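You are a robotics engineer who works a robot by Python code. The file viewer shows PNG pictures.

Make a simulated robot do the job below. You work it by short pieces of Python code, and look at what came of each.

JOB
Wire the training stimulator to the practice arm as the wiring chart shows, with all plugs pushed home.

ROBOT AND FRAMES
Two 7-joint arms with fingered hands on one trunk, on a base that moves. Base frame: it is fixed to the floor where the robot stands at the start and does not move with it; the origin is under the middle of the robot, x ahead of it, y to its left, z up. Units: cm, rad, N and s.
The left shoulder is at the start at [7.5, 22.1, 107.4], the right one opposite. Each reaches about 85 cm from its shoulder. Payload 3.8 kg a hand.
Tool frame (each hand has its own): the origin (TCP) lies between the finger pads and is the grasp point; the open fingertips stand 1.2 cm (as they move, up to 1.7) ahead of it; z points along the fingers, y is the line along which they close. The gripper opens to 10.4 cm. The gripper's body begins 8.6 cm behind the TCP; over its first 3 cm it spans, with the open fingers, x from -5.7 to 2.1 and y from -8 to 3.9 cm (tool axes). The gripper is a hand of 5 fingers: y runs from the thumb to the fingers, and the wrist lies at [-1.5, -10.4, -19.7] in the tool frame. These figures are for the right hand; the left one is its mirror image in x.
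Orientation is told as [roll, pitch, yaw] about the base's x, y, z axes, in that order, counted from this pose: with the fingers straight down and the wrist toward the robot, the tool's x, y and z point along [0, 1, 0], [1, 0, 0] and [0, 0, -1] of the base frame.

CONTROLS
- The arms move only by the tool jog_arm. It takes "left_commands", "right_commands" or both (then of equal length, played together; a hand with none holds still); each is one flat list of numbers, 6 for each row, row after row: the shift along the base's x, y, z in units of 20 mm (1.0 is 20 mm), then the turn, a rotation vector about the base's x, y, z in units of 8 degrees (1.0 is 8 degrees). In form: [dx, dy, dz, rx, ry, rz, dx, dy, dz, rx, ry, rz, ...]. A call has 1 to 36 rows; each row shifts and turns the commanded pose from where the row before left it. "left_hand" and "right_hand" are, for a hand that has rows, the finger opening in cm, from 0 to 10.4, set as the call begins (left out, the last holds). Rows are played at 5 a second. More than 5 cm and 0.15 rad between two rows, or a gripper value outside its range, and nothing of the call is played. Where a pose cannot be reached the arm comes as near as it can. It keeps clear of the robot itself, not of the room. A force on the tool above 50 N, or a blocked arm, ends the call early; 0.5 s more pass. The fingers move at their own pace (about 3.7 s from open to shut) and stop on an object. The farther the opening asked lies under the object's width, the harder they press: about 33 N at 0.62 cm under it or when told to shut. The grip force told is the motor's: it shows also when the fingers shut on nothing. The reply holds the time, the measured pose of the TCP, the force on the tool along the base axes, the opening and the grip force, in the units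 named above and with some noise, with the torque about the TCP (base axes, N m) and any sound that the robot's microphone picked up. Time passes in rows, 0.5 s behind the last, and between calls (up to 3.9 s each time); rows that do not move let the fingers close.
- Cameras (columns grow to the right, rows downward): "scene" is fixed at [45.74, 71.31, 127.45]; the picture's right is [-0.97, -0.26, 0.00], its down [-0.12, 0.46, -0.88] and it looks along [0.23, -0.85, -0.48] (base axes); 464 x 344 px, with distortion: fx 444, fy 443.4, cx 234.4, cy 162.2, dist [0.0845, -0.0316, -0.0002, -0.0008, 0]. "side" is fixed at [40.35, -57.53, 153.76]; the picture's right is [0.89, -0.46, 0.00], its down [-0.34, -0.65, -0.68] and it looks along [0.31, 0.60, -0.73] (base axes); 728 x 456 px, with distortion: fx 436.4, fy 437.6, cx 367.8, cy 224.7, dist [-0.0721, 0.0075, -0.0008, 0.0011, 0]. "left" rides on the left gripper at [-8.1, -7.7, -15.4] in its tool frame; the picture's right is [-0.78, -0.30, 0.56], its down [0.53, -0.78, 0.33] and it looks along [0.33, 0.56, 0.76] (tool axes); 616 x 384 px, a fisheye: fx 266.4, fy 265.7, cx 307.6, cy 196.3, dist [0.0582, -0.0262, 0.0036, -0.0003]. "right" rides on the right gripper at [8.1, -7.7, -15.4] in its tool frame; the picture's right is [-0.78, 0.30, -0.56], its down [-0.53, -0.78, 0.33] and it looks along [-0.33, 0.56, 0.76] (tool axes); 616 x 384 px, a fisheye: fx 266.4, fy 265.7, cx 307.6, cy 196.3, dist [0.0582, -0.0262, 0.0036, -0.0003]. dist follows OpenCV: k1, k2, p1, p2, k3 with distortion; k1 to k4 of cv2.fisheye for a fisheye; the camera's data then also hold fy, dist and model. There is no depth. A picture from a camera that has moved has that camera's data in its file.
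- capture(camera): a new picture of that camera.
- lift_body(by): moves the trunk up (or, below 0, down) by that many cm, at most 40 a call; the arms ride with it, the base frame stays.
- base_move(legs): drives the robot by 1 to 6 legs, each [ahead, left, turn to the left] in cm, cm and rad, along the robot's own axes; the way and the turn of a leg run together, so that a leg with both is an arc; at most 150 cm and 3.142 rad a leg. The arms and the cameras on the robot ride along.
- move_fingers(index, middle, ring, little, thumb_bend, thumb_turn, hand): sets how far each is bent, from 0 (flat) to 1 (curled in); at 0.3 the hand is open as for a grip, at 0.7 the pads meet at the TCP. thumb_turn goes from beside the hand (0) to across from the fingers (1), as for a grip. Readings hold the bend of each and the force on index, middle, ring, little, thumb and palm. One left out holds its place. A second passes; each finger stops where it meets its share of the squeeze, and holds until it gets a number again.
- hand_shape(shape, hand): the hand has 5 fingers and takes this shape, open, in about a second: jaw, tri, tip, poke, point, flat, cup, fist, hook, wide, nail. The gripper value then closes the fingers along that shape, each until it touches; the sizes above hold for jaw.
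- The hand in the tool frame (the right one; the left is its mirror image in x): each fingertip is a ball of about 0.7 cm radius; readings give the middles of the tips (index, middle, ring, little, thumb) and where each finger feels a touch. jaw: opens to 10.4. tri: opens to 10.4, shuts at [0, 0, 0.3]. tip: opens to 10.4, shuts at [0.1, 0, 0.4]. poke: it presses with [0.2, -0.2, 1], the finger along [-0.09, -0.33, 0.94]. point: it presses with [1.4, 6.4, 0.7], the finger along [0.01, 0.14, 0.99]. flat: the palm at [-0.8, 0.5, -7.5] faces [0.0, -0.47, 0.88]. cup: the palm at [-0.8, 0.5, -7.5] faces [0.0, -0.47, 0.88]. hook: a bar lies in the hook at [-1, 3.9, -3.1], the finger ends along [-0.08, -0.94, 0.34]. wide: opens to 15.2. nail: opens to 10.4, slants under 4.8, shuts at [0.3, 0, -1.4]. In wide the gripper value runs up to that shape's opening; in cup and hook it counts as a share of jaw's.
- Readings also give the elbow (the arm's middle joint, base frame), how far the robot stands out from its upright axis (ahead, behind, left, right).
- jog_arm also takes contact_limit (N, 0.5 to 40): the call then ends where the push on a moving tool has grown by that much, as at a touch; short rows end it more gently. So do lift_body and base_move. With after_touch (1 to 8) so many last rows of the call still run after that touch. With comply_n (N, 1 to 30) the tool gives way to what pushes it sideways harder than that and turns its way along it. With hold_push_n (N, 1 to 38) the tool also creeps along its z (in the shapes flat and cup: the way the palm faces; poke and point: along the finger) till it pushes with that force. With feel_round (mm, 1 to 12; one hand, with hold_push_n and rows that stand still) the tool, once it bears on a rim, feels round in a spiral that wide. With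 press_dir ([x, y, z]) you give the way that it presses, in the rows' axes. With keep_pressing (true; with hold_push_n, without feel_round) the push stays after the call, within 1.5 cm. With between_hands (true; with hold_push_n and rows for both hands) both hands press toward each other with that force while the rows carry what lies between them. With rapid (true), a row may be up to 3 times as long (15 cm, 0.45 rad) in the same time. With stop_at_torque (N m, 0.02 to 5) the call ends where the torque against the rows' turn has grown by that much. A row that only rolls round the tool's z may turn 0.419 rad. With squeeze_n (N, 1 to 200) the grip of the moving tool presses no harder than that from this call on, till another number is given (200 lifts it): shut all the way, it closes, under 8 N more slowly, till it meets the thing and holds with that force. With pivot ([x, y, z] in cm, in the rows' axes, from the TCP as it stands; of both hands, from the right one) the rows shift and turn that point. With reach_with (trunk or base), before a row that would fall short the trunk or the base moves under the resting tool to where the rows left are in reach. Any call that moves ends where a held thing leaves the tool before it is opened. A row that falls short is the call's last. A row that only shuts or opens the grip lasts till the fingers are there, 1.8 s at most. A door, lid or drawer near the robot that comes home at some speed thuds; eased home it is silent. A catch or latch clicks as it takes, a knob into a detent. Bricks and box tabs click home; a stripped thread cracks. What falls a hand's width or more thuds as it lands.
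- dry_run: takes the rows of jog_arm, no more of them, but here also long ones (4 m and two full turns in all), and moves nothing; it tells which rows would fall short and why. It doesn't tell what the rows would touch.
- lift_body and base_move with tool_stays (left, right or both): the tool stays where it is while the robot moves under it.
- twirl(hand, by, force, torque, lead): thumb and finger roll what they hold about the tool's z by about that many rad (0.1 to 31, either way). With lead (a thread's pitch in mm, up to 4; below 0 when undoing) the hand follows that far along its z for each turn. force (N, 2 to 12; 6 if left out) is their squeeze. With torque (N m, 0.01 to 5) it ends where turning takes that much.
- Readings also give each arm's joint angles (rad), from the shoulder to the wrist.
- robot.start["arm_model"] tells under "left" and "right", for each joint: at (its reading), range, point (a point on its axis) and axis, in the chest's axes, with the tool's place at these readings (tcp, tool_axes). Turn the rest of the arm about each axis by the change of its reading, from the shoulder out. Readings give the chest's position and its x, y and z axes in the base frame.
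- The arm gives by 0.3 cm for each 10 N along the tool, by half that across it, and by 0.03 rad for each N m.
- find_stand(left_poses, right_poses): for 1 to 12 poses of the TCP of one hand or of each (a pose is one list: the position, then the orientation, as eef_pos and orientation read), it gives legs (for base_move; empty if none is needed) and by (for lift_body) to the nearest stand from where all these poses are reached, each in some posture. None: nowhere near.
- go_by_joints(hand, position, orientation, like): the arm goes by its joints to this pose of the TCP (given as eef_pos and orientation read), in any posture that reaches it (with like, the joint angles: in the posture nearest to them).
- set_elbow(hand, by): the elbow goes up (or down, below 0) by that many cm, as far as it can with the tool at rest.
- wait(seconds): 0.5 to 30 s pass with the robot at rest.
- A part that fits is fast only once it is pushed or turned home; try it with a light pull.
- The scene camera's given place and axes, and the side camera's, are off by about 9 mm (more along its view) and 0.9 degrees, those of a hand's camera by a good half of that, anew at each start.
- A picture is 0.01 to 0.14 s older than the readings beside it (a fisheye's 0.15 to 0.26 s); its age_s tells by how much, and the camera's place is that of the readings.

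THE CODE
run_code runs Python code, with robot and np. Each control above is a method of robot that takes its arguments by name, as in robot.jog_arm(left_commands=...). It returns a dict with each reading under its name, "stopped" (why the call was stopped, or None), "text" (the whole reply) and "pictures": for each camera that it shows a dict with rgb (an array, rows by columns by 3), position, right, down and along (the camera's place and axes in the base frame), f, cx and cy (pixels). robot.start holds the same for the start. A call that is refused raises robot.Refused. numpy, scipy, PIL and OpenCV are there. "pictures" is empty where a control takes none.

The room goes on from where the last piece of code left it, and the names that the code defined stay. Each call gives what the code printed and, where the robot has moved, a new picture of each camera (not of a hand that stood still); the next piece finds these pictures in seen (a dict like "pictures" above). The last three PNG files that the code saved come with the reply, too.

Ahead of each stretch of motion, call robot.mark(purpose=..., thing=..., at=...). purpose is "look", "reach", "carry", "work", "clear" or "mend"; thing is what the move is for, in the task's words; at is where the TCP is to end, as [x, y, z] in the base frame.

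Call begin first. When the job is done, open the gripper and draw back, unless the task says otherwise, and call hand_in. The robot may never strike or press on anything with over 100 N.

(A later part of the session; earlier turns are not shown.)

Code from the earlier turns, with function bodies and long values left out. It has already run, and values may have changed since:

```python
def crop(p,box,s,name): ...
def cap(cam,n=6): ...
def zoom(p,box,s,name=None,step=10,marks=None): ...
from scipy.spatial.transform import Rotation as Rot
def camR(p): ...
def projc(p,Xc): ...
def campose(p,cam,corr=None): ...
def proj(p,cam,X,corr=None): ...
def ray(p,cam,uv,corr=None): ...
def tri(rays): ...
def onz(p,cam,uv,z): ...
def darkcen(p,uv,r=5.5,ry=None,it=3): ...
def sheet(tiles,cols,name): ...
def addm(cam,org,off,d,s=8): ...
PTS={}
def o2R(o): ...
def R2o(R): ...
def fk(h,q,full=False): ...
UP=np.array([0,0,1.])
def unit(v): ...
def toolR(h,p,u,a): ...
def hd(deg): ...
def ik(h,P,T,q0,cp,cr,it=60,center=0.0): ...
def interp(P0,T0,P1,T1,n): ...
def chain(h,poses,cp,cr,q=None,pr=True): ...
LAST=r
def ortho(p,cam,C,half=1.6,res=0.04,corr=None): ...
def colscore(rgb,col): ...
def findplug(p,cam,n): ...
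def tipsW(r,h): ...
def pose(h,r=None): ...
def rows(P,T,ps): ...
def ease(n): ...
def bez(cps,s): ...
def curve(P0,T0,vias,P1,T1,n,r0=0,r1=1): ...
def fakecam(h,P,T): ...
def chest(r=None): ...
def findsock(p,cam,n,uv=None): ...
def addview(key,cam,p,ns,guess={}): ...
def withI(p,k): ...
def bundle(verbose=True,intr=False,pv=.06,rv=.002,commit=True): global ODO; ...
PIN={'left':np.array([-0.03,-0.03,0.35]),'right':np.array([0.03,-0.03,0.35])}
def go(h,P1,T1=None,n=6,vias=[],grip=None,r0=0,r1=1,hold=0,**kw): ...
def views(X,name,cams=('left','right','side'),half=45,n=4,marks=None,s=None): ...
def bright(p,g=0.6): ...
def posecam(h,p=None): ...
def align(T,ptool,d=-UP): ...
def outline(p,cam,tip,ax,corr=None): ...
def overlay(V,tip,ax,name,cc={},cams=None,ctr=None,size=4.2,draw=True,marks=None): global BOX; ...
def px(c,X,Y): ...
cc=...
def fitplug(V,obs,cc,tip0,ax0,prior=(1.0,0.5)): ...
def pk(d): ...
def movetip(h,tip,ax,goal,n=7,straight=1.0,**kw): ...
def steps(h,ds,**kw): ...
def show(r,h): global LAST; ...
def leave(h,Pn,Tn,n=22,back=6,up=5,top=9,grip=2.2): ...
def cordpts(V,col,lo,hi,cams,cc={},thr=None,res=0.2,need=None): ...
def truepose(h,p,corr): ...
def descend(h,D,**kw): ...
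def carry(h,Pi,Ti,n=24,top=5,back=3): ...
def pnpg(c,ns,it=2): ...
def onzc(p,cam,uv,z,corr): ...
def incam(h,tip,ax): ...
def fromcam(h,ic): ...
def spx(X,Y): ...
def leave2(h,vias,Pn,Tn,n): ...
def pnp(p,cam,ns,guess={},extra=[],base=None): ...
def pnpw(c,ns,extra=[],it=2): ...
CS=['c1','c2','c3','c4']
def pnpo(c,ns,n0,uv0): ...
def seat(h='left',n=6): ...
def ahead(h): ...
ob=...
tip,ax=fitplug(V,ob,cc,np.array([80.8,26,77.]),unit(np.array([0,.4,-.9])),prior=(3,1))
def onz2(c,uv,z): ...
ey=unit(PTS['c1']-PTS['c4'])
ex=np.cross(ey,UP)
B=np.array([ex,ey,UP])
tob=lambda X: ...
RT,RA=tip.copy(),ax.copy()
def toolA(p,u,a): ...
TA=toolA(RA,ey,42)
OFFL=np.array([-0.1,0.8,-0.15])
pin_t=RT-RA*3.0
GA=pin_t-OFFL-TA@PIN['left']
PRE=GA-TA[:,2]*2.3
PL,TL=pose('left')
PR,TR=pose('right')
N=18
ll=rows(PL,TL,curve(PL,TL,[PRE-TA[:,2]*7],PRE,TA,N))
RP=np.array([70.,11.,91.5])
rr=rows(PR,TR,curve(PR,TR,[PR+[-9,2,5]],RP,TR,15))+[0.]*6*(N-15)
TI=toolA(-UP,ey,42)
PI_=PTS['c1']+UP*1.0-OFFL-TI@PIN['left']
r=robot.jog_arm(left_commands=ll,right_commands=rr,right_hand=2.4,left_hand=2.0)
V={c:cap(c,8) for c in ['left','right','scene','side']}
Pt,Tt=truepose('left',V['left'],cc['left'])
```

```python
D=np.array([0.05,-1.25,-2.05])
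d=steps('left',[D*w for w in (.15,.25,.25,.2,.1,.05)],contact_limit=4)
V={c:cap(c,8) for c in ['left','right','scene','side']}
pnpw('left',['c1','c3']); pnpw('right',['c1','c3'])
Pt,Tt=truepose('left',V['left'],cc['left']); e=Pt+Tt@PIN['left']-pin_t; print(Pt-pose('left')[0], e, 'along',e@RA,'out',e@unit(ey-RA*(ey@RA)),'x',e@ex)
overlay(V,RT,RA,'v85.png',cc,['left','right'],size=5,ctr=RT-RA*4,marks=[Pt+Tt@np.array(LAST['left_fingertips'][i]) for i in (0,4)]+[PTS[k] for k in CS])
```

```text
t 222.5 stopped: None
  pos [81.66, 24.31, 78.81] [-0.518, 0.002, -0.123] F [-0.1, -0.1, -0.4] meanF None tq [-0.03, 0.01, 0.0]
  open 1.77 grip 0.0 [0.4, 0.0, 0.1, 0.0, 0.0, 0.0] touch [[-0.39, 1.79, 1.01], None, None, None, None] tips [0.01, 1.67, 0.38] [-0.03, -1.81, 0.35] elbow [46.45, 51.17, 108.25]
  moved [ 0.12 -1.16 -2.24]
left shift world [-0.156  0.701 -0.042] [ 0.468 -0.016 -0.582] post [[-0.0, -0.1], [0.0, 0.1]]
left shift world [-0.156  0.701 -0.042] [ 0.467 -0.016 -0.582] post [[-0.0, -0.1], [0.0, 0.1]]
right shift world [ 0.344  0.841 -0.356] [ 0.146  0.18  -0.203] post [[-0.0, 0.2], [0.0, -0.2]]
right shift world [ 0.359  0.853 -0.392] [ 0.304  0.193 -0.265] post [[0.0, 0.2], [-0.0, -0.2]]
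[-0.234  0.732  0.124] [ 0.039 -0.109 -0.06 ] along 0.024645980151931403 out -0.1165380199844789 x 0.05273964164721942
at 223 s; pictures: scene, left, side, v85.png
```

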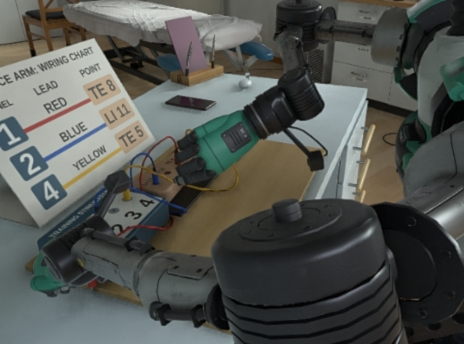

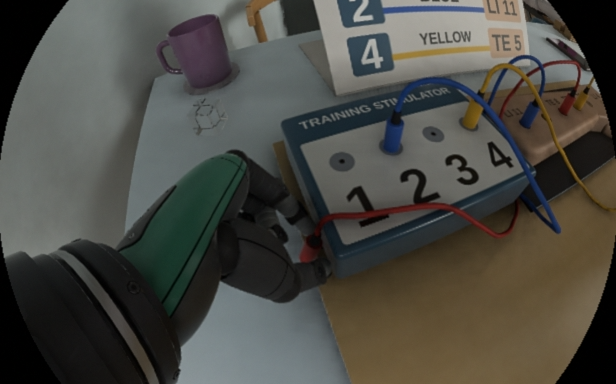

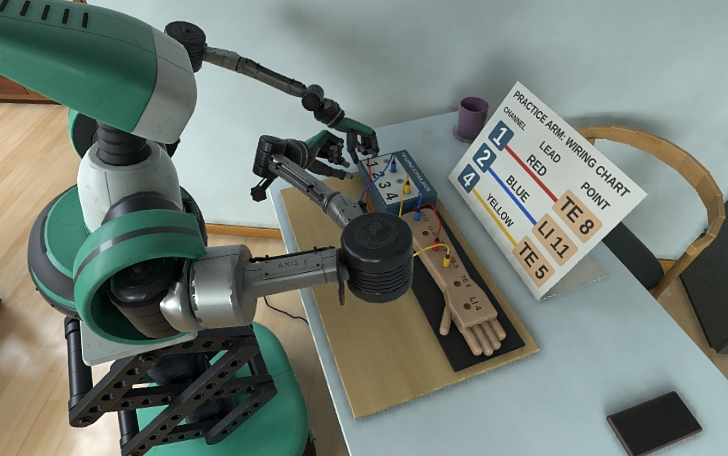

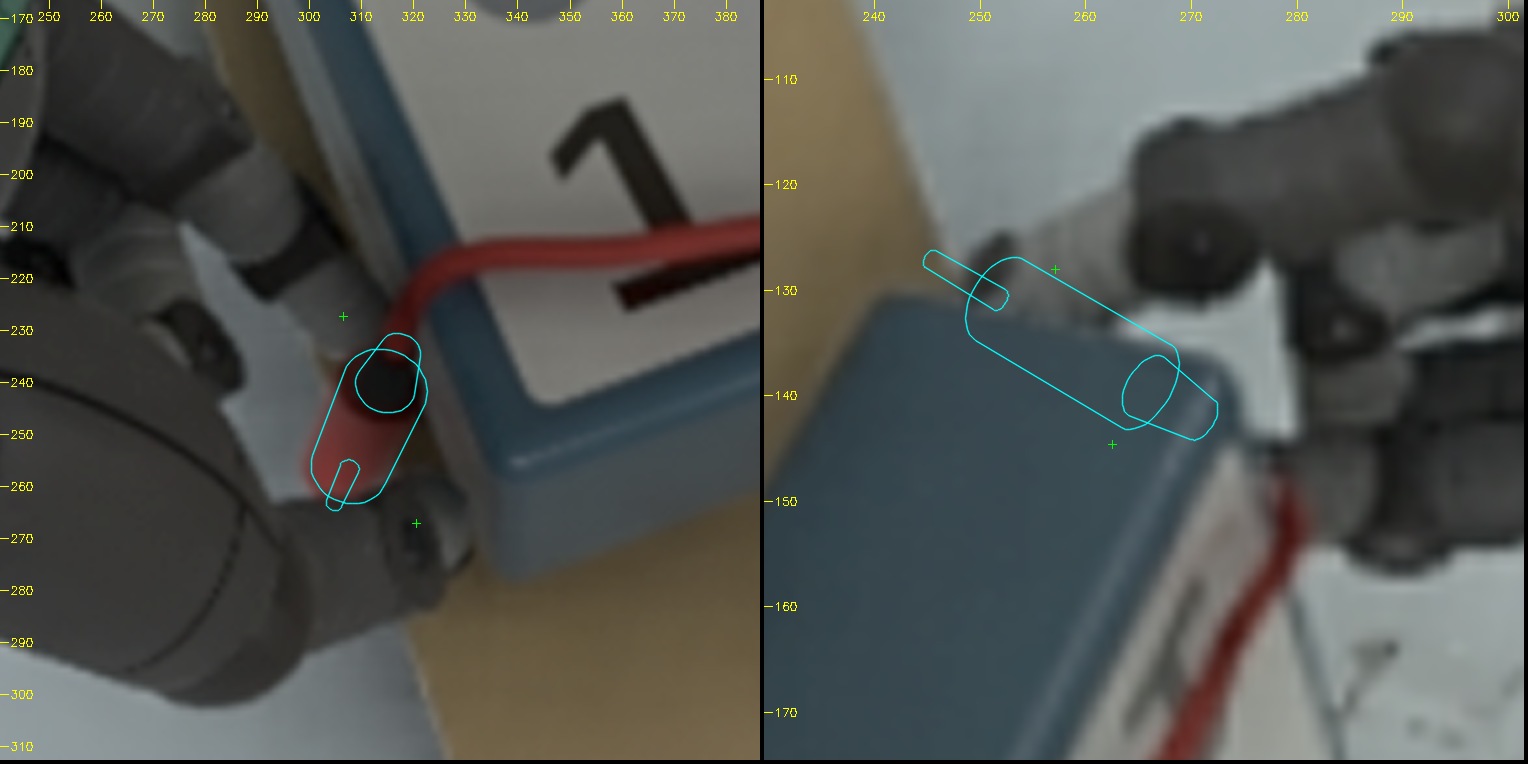

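```python
d=steps('left',[(0.0,0.14,0.08)]+[(0,0,0)]*5,left_hand=0,squeeze_n=14)
def aheadA():
    tc=LAST.get('left_touch'); tp=LAST['left_fingertips']
    if not tc or tc[0] is None or tc[4] is None: return None
    a=np.array([-np.sin(np.radians(42)),0,np.cos(np.radians(42))])
    return float(((np.array(tc[0])-tp[0])@a+(np.array(tc[4])-tp[4])@a)/2)
print(aheadA())
V={c:cap(c,4) for c in ['left','right']}
pnpw('left',['c1','c3'],it=1)
Pt,Tt=truepose('left',V['left'],cc['left']); e=Pt+Tt@PIN['left']-pin_t; print(Pt-pose('left')[0], e, 'along',e@RA,'out',e@unit(ey-RA*(ey@RA)),'x',e@ex)
overlay(V,RT,RA,'v86.png',cc,['left','right'],size=5,ctr=RT-RA*4,marks=[Pt+Tt@np.array(LAST['left_fingertips'][i]) for i in (0,4)]+[PTS[k] for k in CS])
```

```text
t 224.9 stopped: None
  pos [81.7, 24.39, 79.02] [-0.521, -0.001, -0.123] F [-0.3, -0.1, 0.5] meanF [0.02, 0.11, 0.06] tq [0.0, 0.0, 0.03]
  open 0.66 grip 6.9 [5.5, 0.0, 0.0, 0.0, 5.6, 0.1] touch [[0.08, 0.67, 0.33], None, None, None, [0.14, -0.62, 0.22]] tips [-0.02, 1.16, 0.35] [0.0, -1.05, 0.31] elbow [46.14, 51.44, 108.78]
  moved [0.04 0.08 0.21]
-0.12116863816431966
left shift world [-0.091  0.795 -0.074] [ 0.54  -0.039 -0.53 ] post [[-0.0, -0.1], [0.0, 0.1]]
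[-0.311  0.87   0.023] [0.003 0.11  0.049] along -0.011806774307614773 out 0.11895987972705815 x -0.010993029300459362
at 225 s; pictures: scene, left, side, v86.png
```

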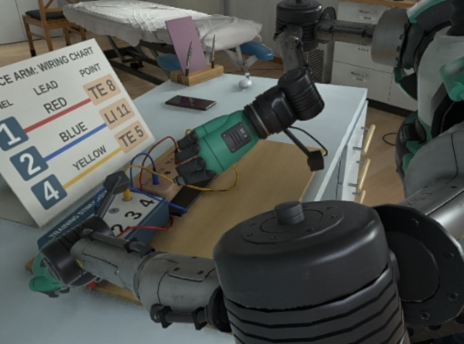

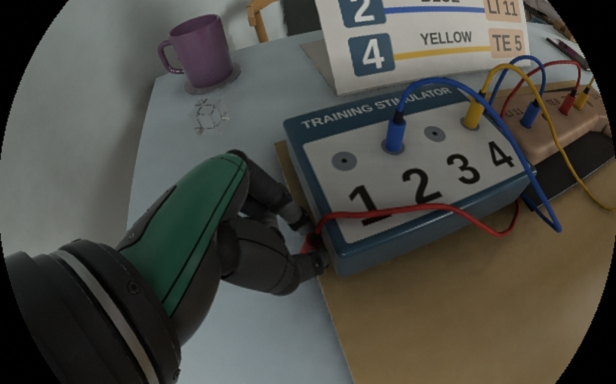

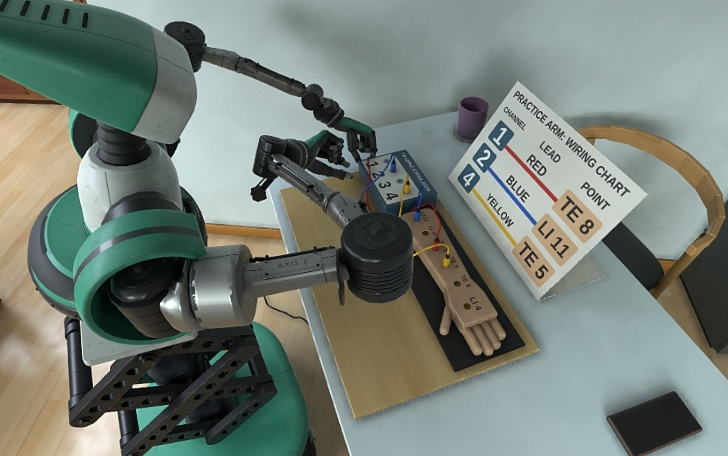

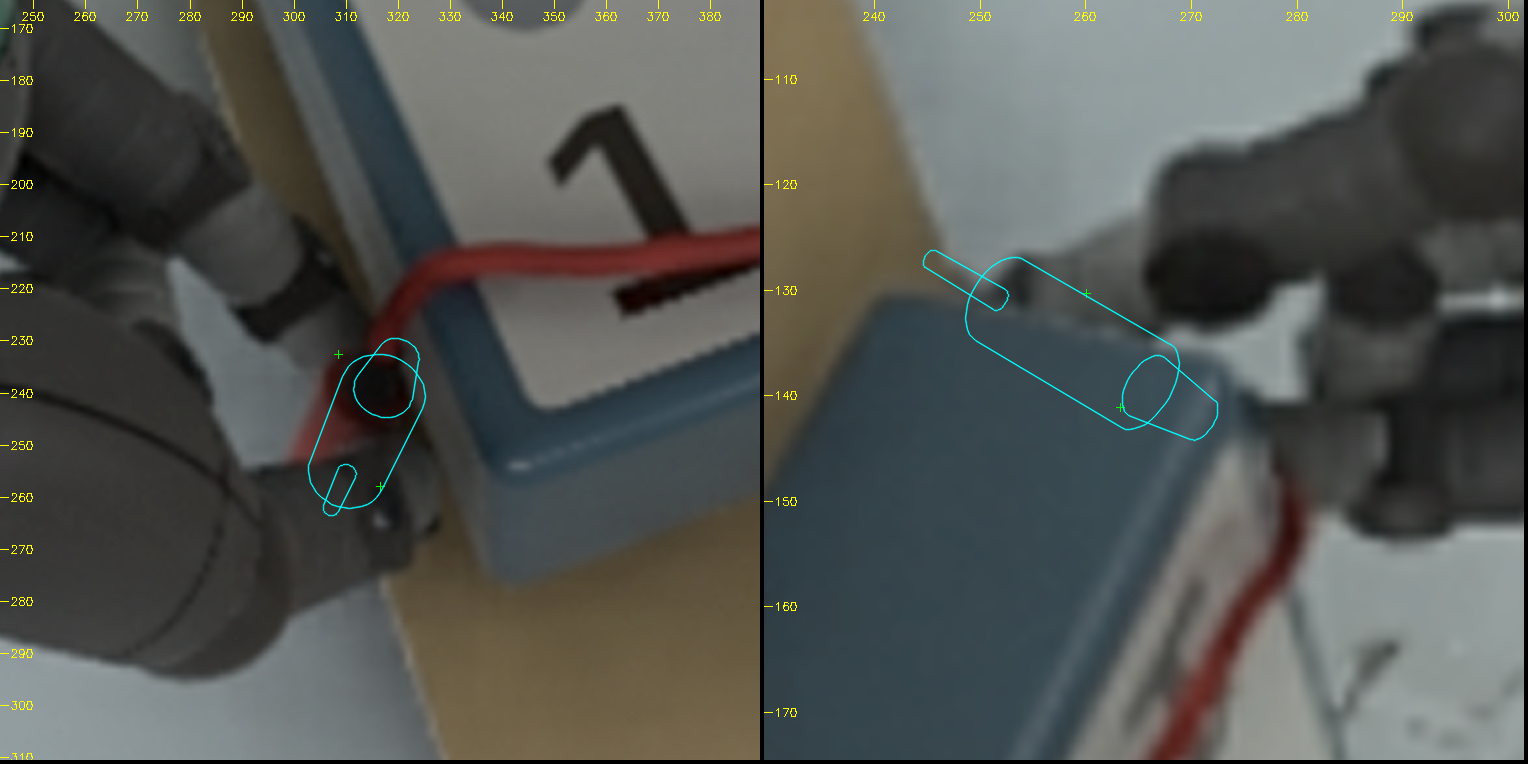

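```python
show(robot.wait(seconds=0.5),'left'); print(aheadA())
P0,T0=pose('left')
ptoolL=T0.T@RA; uA=T0.T@unit(ey-RA*(ey@RA)); ttoolL=PIN['left']+ptoolL*3.0+uA*0.18
OFFL=np.array([-0.25,0.8,0.0])
Ti=align(toolA(-UP,hd(88),42),ptoolL); Pi=PTS['c1']+UP*0.9-Ti@ttoolL-OFFL
ps=curve(P0,T0,[P0+UP*8+ey*1.6,Pi+UP*3.2+ey*2.5-ex*2],Pi,Ti,18,0.15,0.85)
lr=rows(P0,T0,ps)
for P_,T_ in ps: print(np.round(tob(P_+OFFL),1),np.round(tob(P_+T_@ttoolL+OFFL),1))
print(robot.dry_run(left_commands=lr)['text'])
```

```text
t 225.4 stopped: None
  pos [81.7, 24.38, 79.02] [-0.521, -0.001, -0.123] F [-0.4, -0.4, 0.8] meanF [-0.51, -0.05, 0.07] tq [0.01, 0.02, 0.0]
  open 0.72 grip 6.2 [5.4, 0.0, 0.1, 0.0, 5.7, 0.0] touch [[0.11, 0.71, 0.31], None, None, None, [0.08, -0.58, 0.23]] tips [-0.02, 1.16, 0.35] [0.0, -1.05, 0.31] elbow [46.14, 51.44, 108.78]
-0.11484740319632375
[-4.5  4.5 -2.4] [-4.5  5.4 -5.5]
[-4.5  4.6 -1.9] [-4.5  5.5 -5. ]
[-4.4  4.7 -1. ] [-4.5  5.6 -4.1]
[-4.4  4.8 -0.2] [-4.4  5.6 -3.3]
[-4.3  4.8  0.6] [-4.3  5.6 -2.5]
[-4.2  4.8  1.4] [-4.2  5.5 -1.7]
[-4.   4.7  2.3] [-4.1  5.3 -0.9]
[-3.8  4.6  3.1] [-3.9  5.1 -0.1]
[-3.6  4.4  3.8] [-3.6  4.8  0.6]
[-3.2  4.1  4.5] [-3.3  4.4  1.3]
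[-2.8  3.6  5.1] [-2.8  3.8  1.9]
[-2.3  3.   5.5] [-2.4  3.2  2.2]
[-1.8  2.4  5.6] [-1.8  2.4  2.3]
[-1.3  1.8  5.4] [-1.3  1.7  2.2]
[-0.8  1.1  5.1] [-0.8  1.   1.9]
[-0.4  0.6  4.7] [-0.4  0.5  1.5]
[-0.1  0.3  4.3] [-0.1  0.2  1.1]
[0.  0.1 4.1] [0.  0.  0.9]
every row is in reach
left fingertips at the last pose, as now bent (base frame): [[86.7, 19.2, 85.7], [85.6, 24.4, 89.2], [85.2, 26.1, 88.4], [85.3, 27.3, 87.8], [84.5, 19.4, 85.7]]
at 225 s; pictures: scene, side
```

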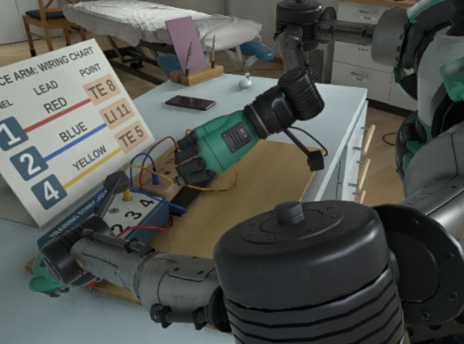

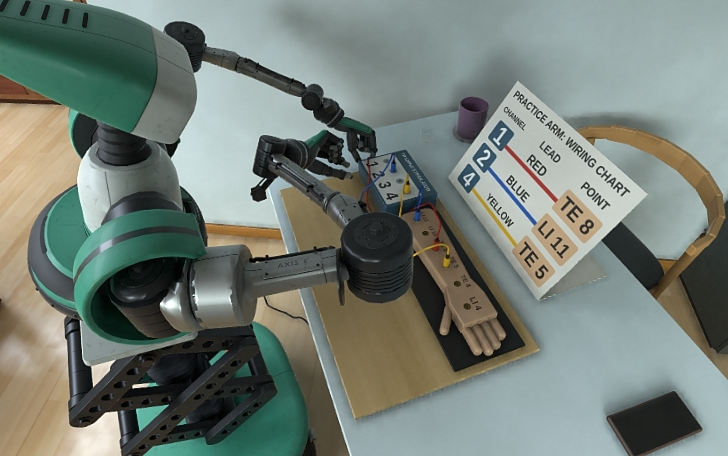

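```python
d=steps('left',[(0,0,0)]*2,left_hand=0,squeeze_n=15); print(aheadA())
V={c:cap(c,3) for c in ['left','right']}
pnpw('left',['c1','c3'],it=1)
Pt,Tt=truepose('left',V['left'],cc['left'])
overlay(V,RT,RA,'v87.png',cc,['left','right'],size=5,ctr=RT-RA*4,marks=[Pt+Tt@np.array(LAST['left_fingertips'][i]) for i in (0,4)]+[PTS[k] for k in CS])
```

```text
t 225.9 stopped: None
  pos [81.69, 24.38, 79.02] [-0.521, -0.001, -0.123] F [0.2, 0.0, 0.0] meanF [0.16, 0.11, -0.28] tq [0.04, 0.01, -0.02]
  open 0.72 grip 6.9 [5.5, 0.0, 0.1, 0.1, 5.7, 0.0] touch [[0.05, 0.63, 0.31], None, None, None, [0.09, -0.63, 0.22]] tips [-0.02, 1.16, 0.35] [0.0, -1.05, 0.31] elbow [46.14, 51.44, 108.78]
  moved [-0.01  0.    0.  ]
-0.10183486216473928
left shift world [-0.09   0.798 -0.072] [ 0.546 -0.041 -0.537] post [[-0.0, -0.1], [0.0, 0.1]]
at 226 s; pictures: scene, side, v87.png
```

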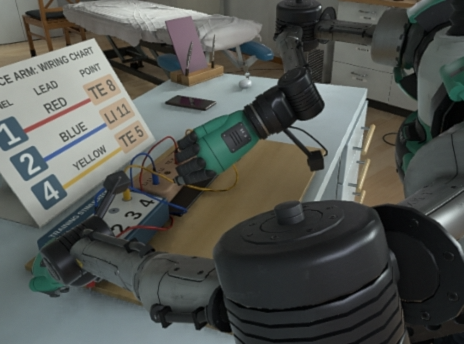

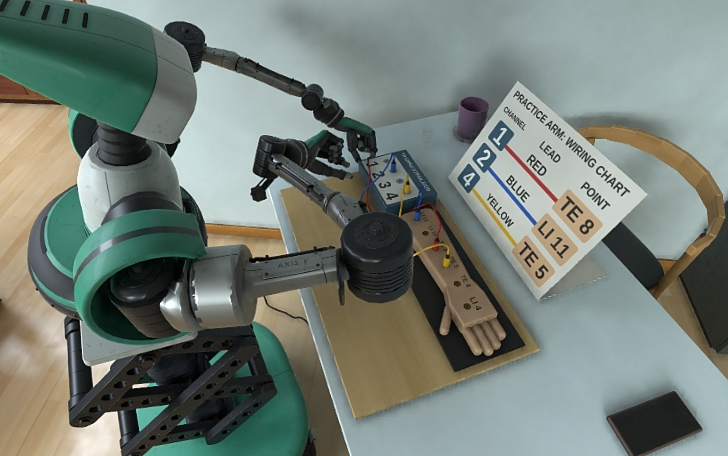

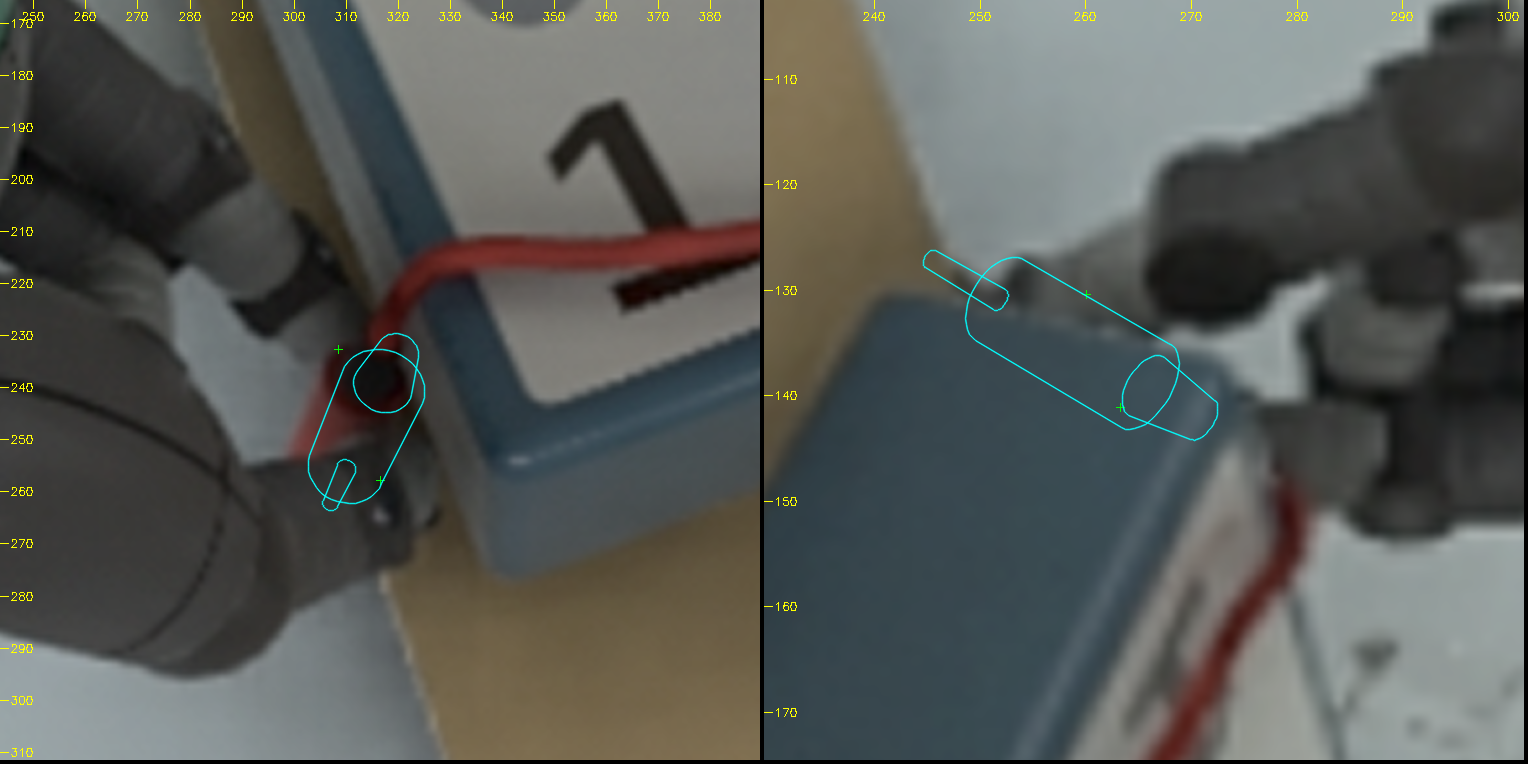

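```python
robot.mark(purpose='carry',thing='red plug to channel 1',at=[float(v) for v in Pi])
show(robot.jog_arm(left_commands=lr),'left'); print(aheadA())
V={c:cap(c,3) for c in ['left','right','scene','side']}
P_,T_=pose('left'); tip=P_+T_@ttoolL+OFFL; ax=T_@ptoolL
overlay(V,tip,ax,'v88.png',cc,['left','right','scene','side'],draw=False)
```

```text
t 230.0 stopped: None
  pos [85.64, 19.53, 85.93] [-0.84, 0.001, -0.037] F [-0.9, 0.4, -0.2] meanF None tq [0.02, -0.02, 0.01]
  open 0.83 grip 6.8 [5.2, 0.0, 0.0, 0.0, 5.2, 0.0] touch [[0.1, 0.71, 0.19], None, None, None, [0.04, -0.46, 0.07]] tips [-0.06, 1.23, 0.43] [0.0, -1.05, 0.31] elbow [47.83, 50.48, 107.11]
-0.24526781875046044
at 230 s; pictures: scene, left, side, v88.png
```

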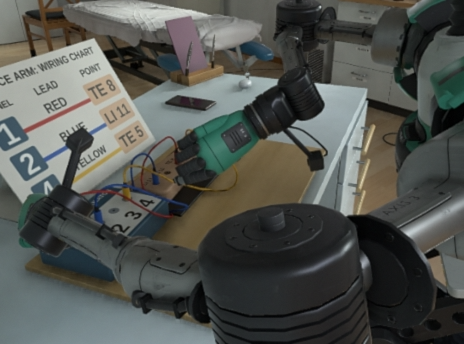

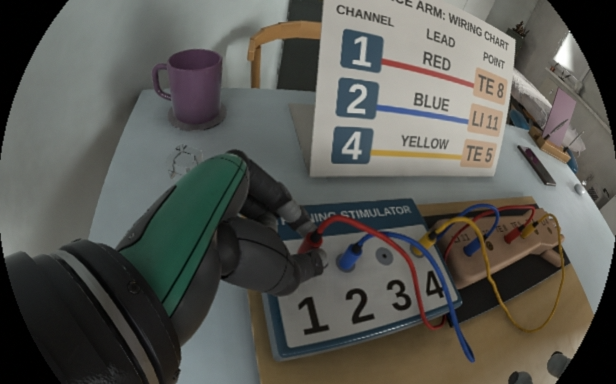

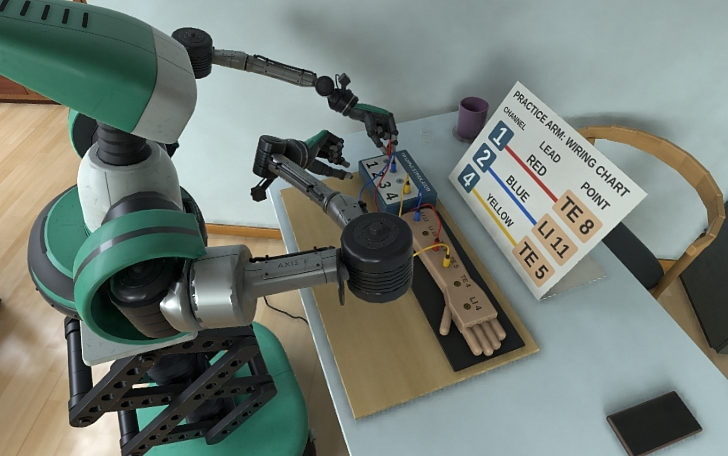

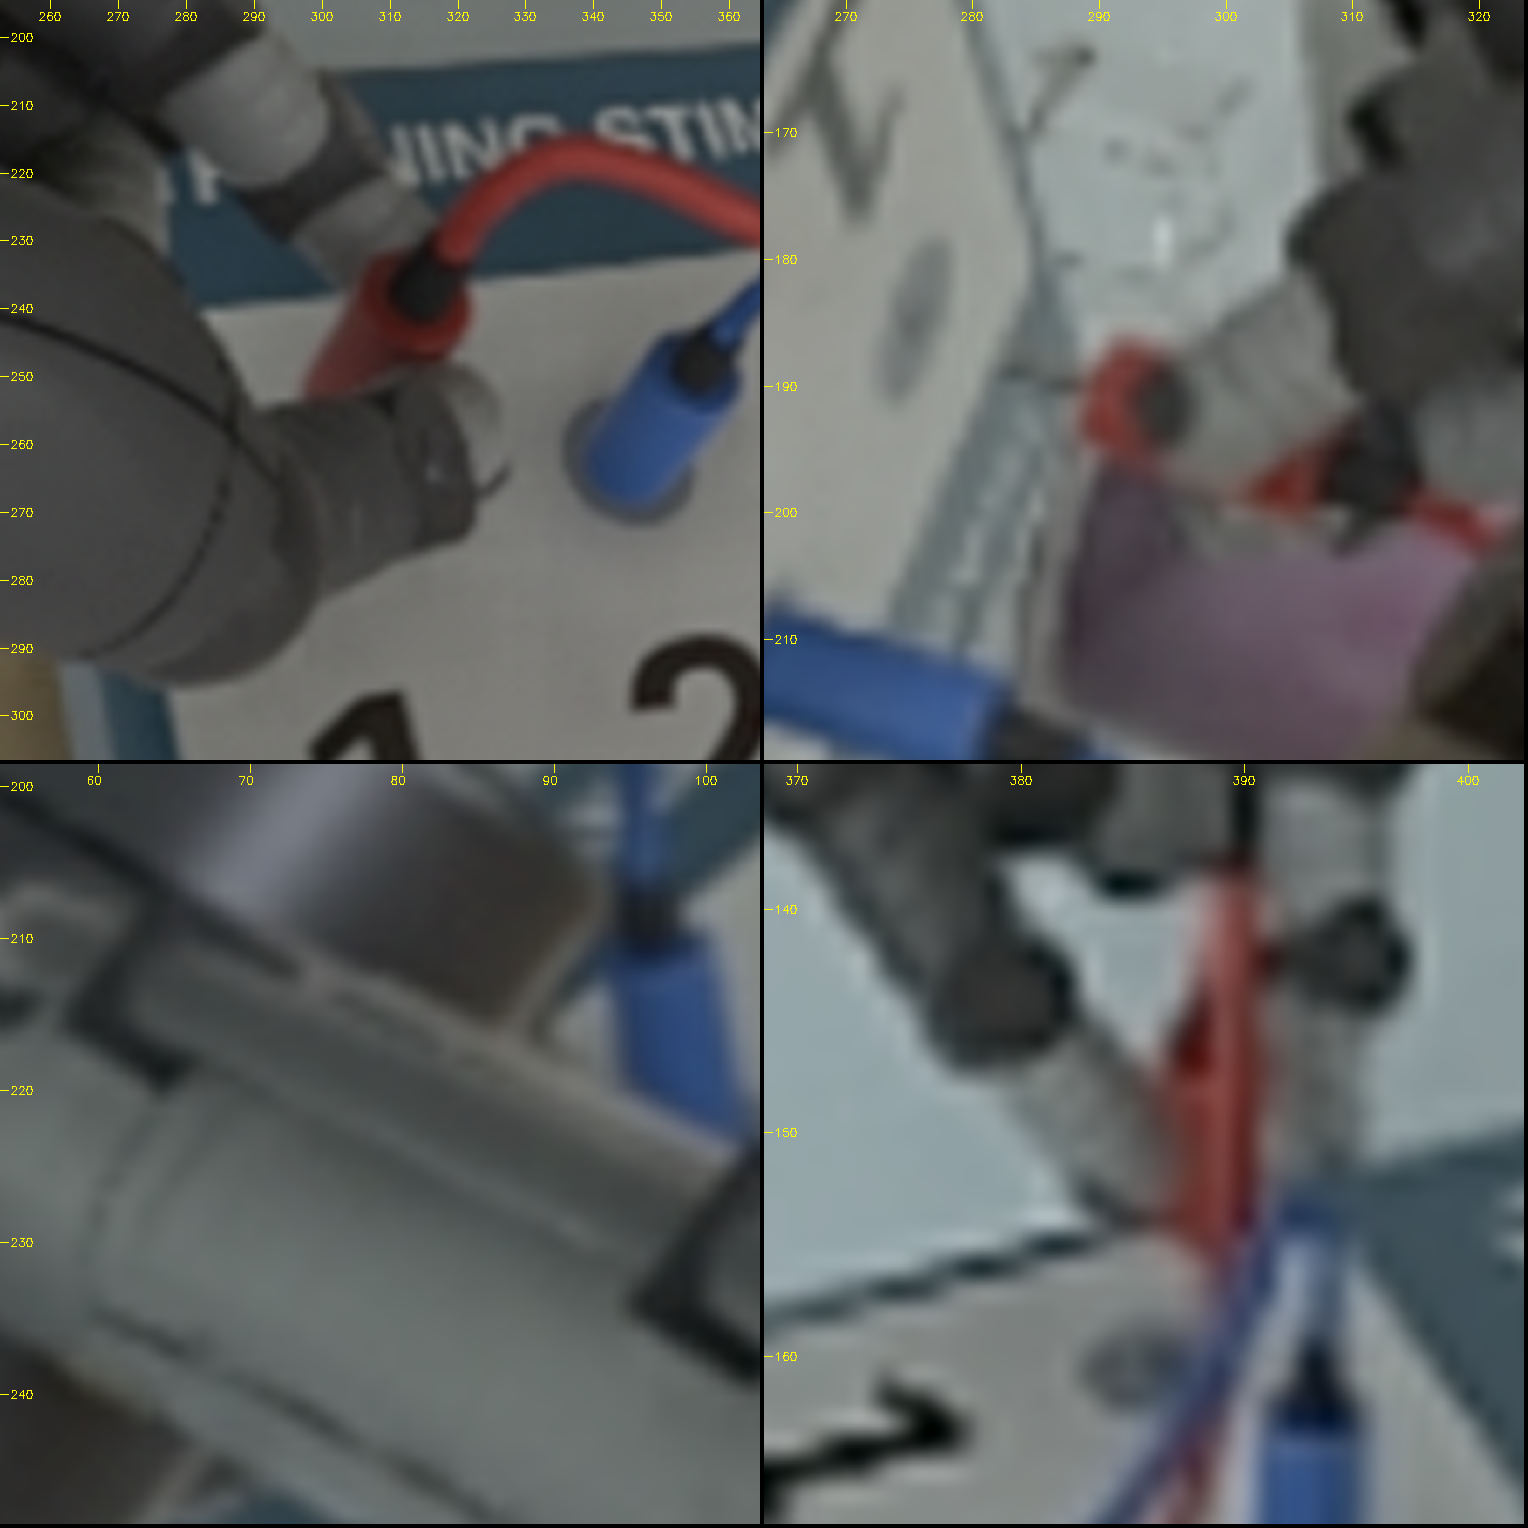

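```python
ob=pk(dict(left=[(417,303,'rear'),(333,322,'edge'),(308,375,'edge'),(471,310,'edge'),(375,260,'edge'),(441,262,'boot')],
 right=[(1000,377,'tip'),(1060,387,'axis'),(1325,468,'rear'),(1415,495,'boot'),(1135,340,'edge'),(1290,520,'edge'),(1120,468,'edge')]))
pnpw('left',['c3'],extra=[(PTS['c2'],px('left',630,461),.35)]); pnpw('right',['c1','c3'])
tip,ax=fitplug(V,ob,cc,tip,ax)
print(tip-PTS['c1'],ax)
Pt,Tt=truepose('left',V['left'],cc['left']); print(Pt-pose('left')[0])
m=Pt+Tt@np.array([0.05,0.09,0.15]); e=m-tip; print('touch mid: along',e@ax,'off',e-ax*(e@ax))
overlay(V,tip,ax,'v89.png',cc,['left','right','side'],size=5,marks=[Pt+Tt@np.array(LAST['left_fingertips'][i]) for i in (0,4)]+[PTS[k] for k in CS])
```

```text
left shift world [-0.099  0.74  -0.004] [ 0.181 -0.02  -0.395] post [[0.0, 0.2], [-0.1, -0.6]]
left shift world [-0.099  0.74  -0.004] [ 0.181 -0.02  -0.395] post [[0.0, 0.2], [-0.1, -0.6]]
right shift world [-0.292  0.54   0.027] [-0.57   0.115  0.144] post [[-0.1, -0.2], [0.1, 0.1]]
right shift world [-0.398  0.506 -0.004] [-0.221  0.144  0.02 ] post [[-0.0, -0.1], [-0.0, 0.1]]
fit res [ 0.2 -1.9 -0.5 -0.1 -0.3 -0.4  0.5 -0.1  0.6 -0.6 -0.3 -0.5 -1.  -1.2 -1.1 -2.  -1.4 -0.9] sd [0.081 0.042 0.05  0.015 0.021]
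[ 0.732 -0.099  0.953] [ 0.128  0.028 -0.991]
[-0.287  0.799  0.094]
touch mid: along -3.2604830659156145 off [-0.202  0.181 -0.021]
at 230 s; pictures: v89.png
```

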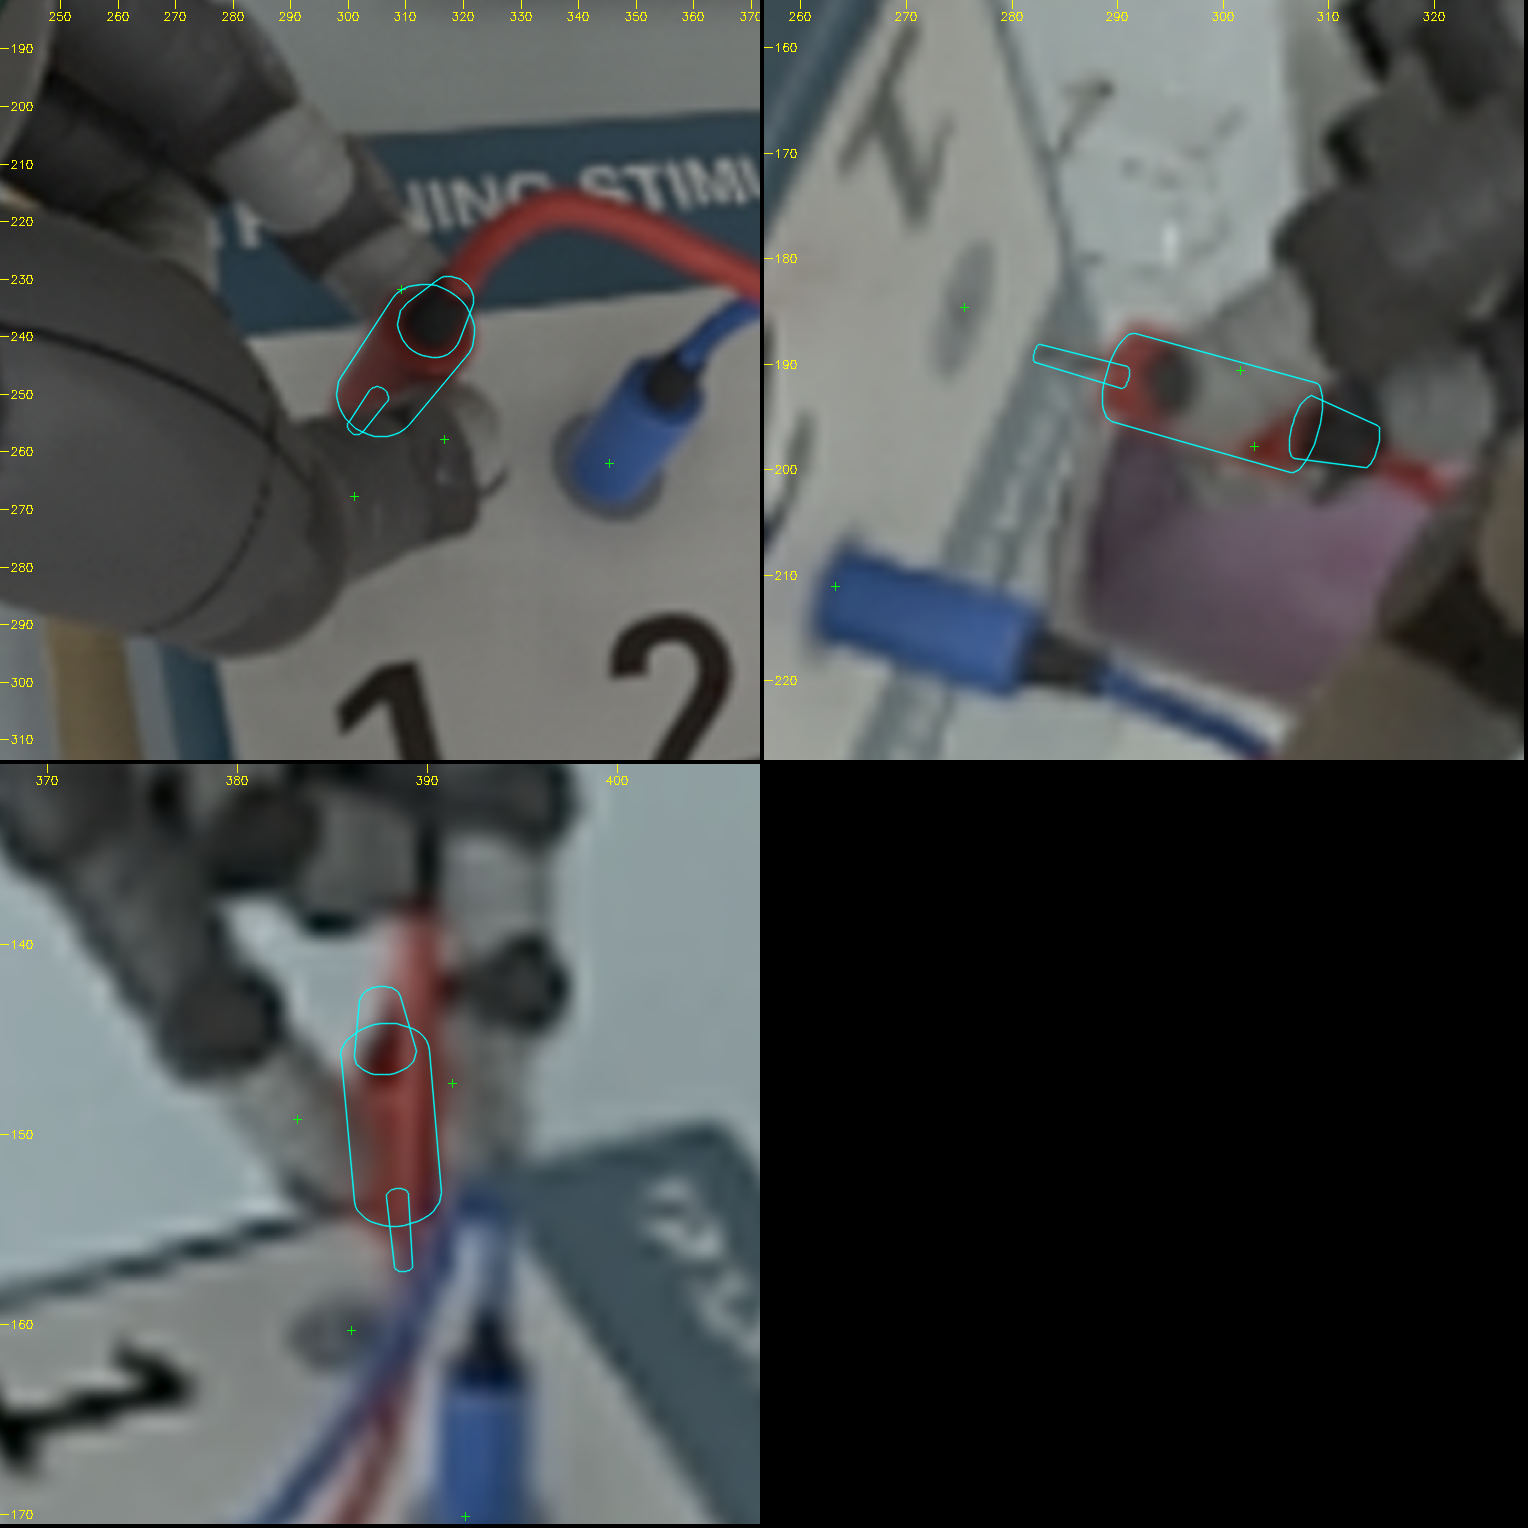

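```python
robot.mark(purpose='carry',thing='red plug to channel 1',at=[85.25,19.7,85.5])
tip,ax=movetip('left',tip,ax,PTS['c1']+[0.0,0,0.45],n=5,straight=0.75)
print(tip-PTS['c1'],ax,aheadA())
V={c:cap(c,5) for c in ['left','right','side']}
overlay(V,tip,ax,'v90.png',cc,['left','right','side'],draw=False,size=4.6)
```

```text
t 231.4 stopped: None
  pos [85.15, 19.75, 85.49] [-0.862, 0.099, -0.037] F [0.2, -0.2, 0.0] meanF None tq [0.0, 0.04, 0.01]
  open 0.83 grip 6.8 [5.3, 0.0, 0.0, 0.0, 5.3, 0.0] touch [[0.07, 0.72, 0.18], None, None, None, [0.1, -0.48, 0.18]] tips [-0.06, 1.23, 0.43] [0.0, -1.05, 0.31] elbow [47.94, 50.06, 107.11]
  err [-0.075  0.052  0.025] [0.154 0.123 0.054] pinch [85.089 19.467 85.289]
[-0.082  0.061  0.477] [ 0.03  0.01 -1.  ] -0.2181475365719736
at 232 s; pictures: scene, left, side, v90.png
```

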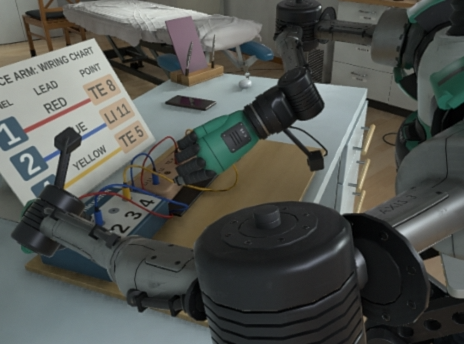

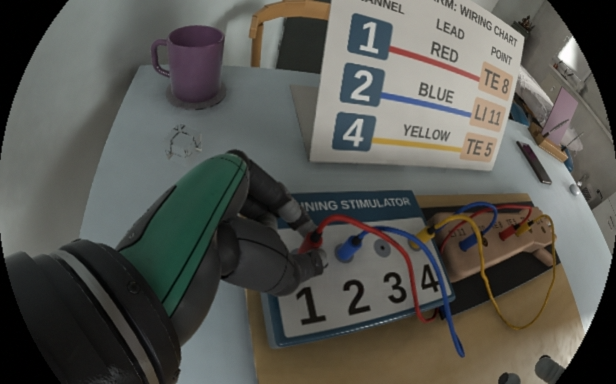

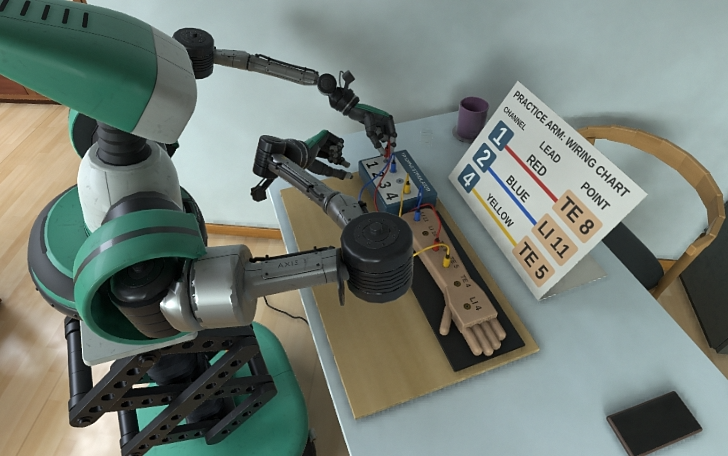

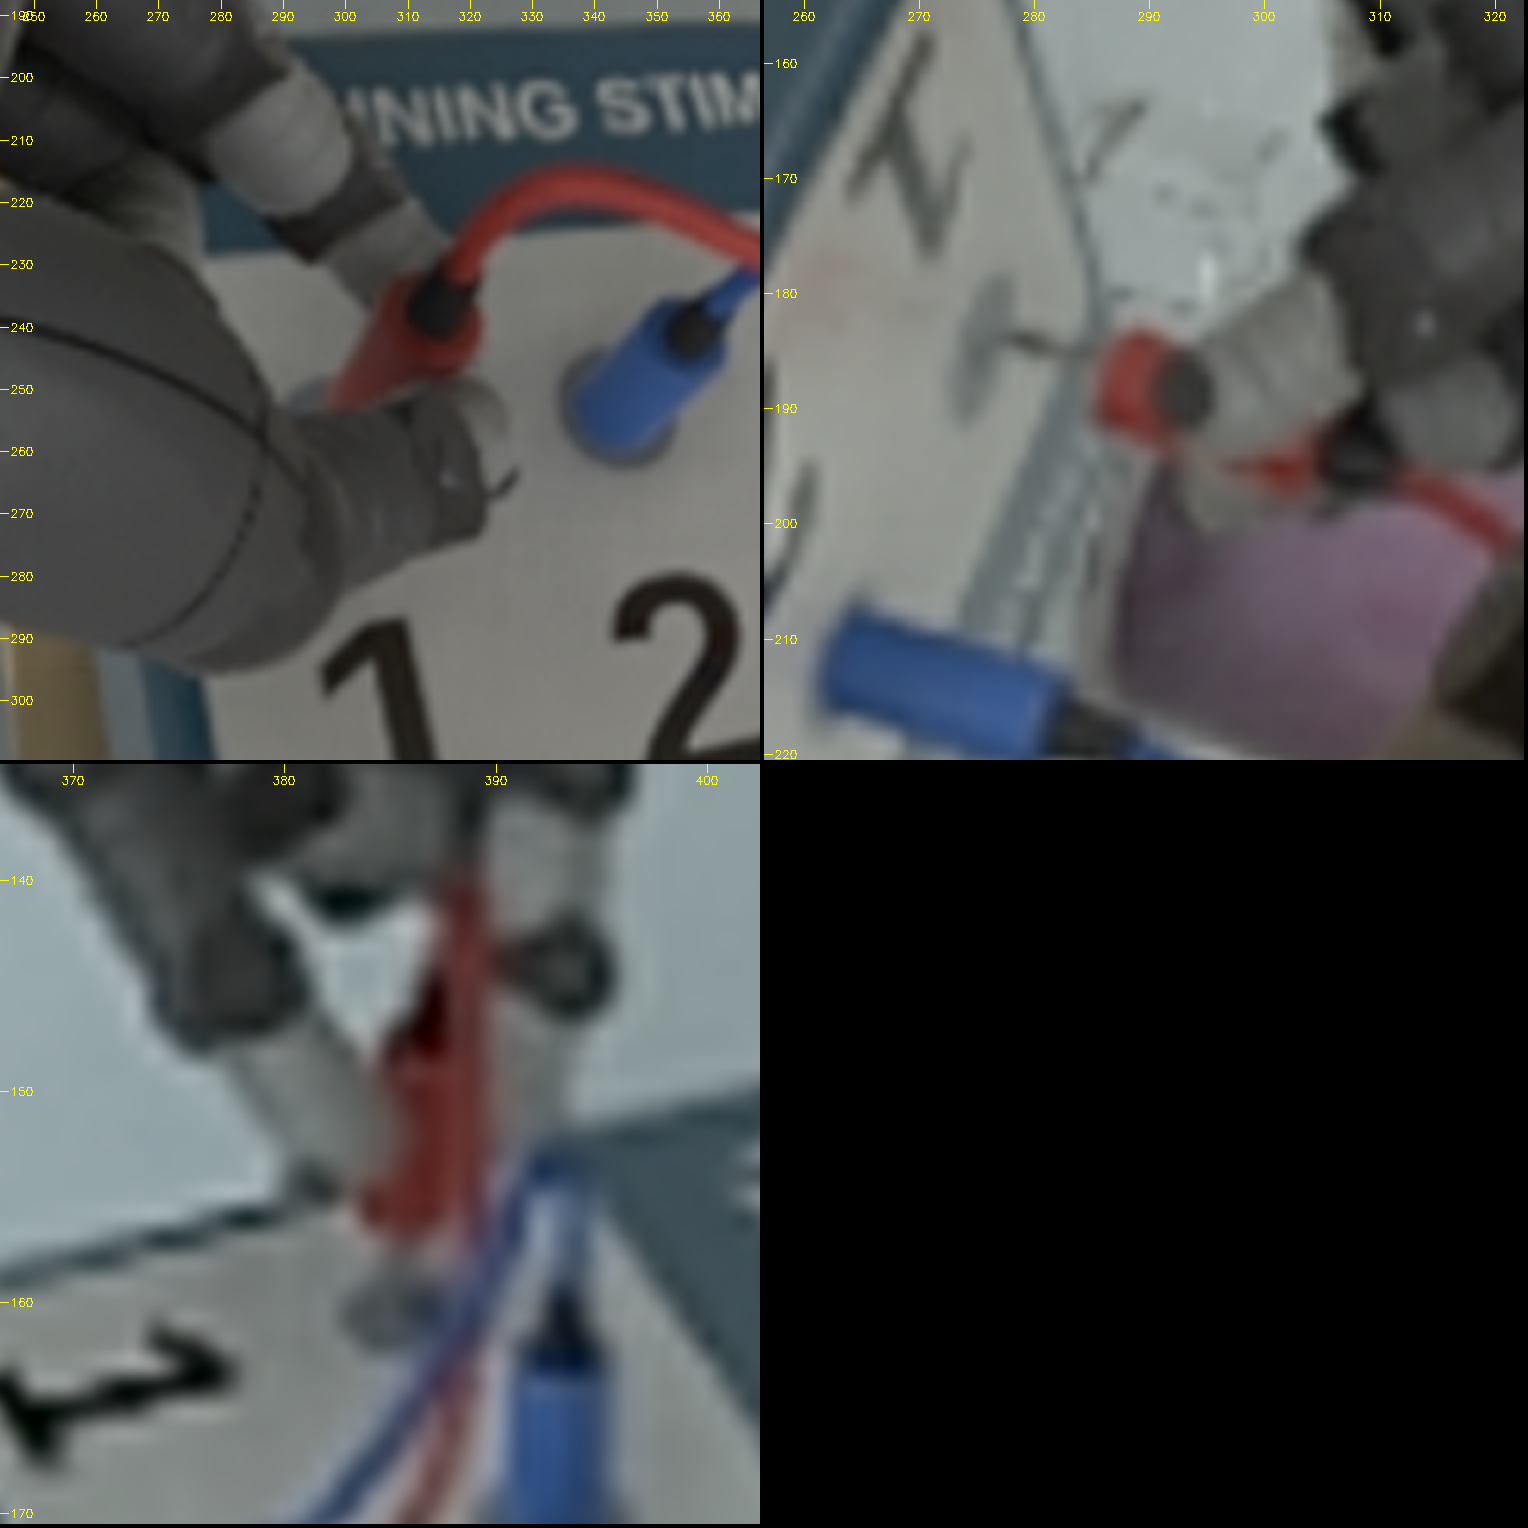

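```python
ob=pk(dict(left=[(434,322,'rear'),(358,340,'edge'),(334,383,'edge'),(483,325,'edge'),(395,283,'edge'),(457,285,'boot')],
 right=[(1003,338,'tip'),(1045,348,'axis'),(1318,440,'rear'),(1395,472,'boot'),(1148,330,'edge'),(1290,496,'edge'),(1135,447,'edge')],side=[(403,1215,'axis'),(432,1010,'axis')]))
pnpw('left',['c3'],extra=[(PTS['c2'],px('left',618,408),.35)]); pnpw('right',['c1'],extra=[(PTS['c2'],px('right',845,655),.6)])
tip,ax=fitplug(V,ob,cc,tip,ax)
print(tip-PTS['c1'],ax)
ring=[PTS['c1']+0.87*hd(a) for a in range(0,360,30)]+[PTS['c2']+0.87*hd(a) for a in range(0,360,30)]
overlay(V,tip,ax,'v91.png',cc,['left','right'],size=4.6,marks=ring)
```

```text
left shift world [-0.025  0.552 -0.272] [ 0.478 -0.062 -0.9  ] post [[-0.1, 0.5], [0.2, -1.3]]
left shift world [-0.004  0.515 -0.327] [ 0.551 -0.077 -1.023] post [[-0.1, 0.5], [0.3, -1.5]]
right shift world [-0.106  0.619 -0.157] [-0.064  0.171 -0.106] post [[-0.0, 0.0], [-0.1, -0.2]]
right shift world [-0.106  0.619 -0.157] [-0.065  0.171 -0.106] post [[-0.0, 0.0], [-0.1, -0.2]]
fit res [-0.1 -1.2 -0.5  0.2 -0.1 -0.4  0.3 -0.7  0.7  0.2 -0.7 -1.5  0.2 -1.1 -0.6 -0.5 -1.1 -1.8  0.7  2.1] sd [0.064 0.043 0.054 0.015 0.018]
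[-0.275  0.059  0.332] [-0.016  0.043 -0.999]
at 232 s; pictures: v91.png
```

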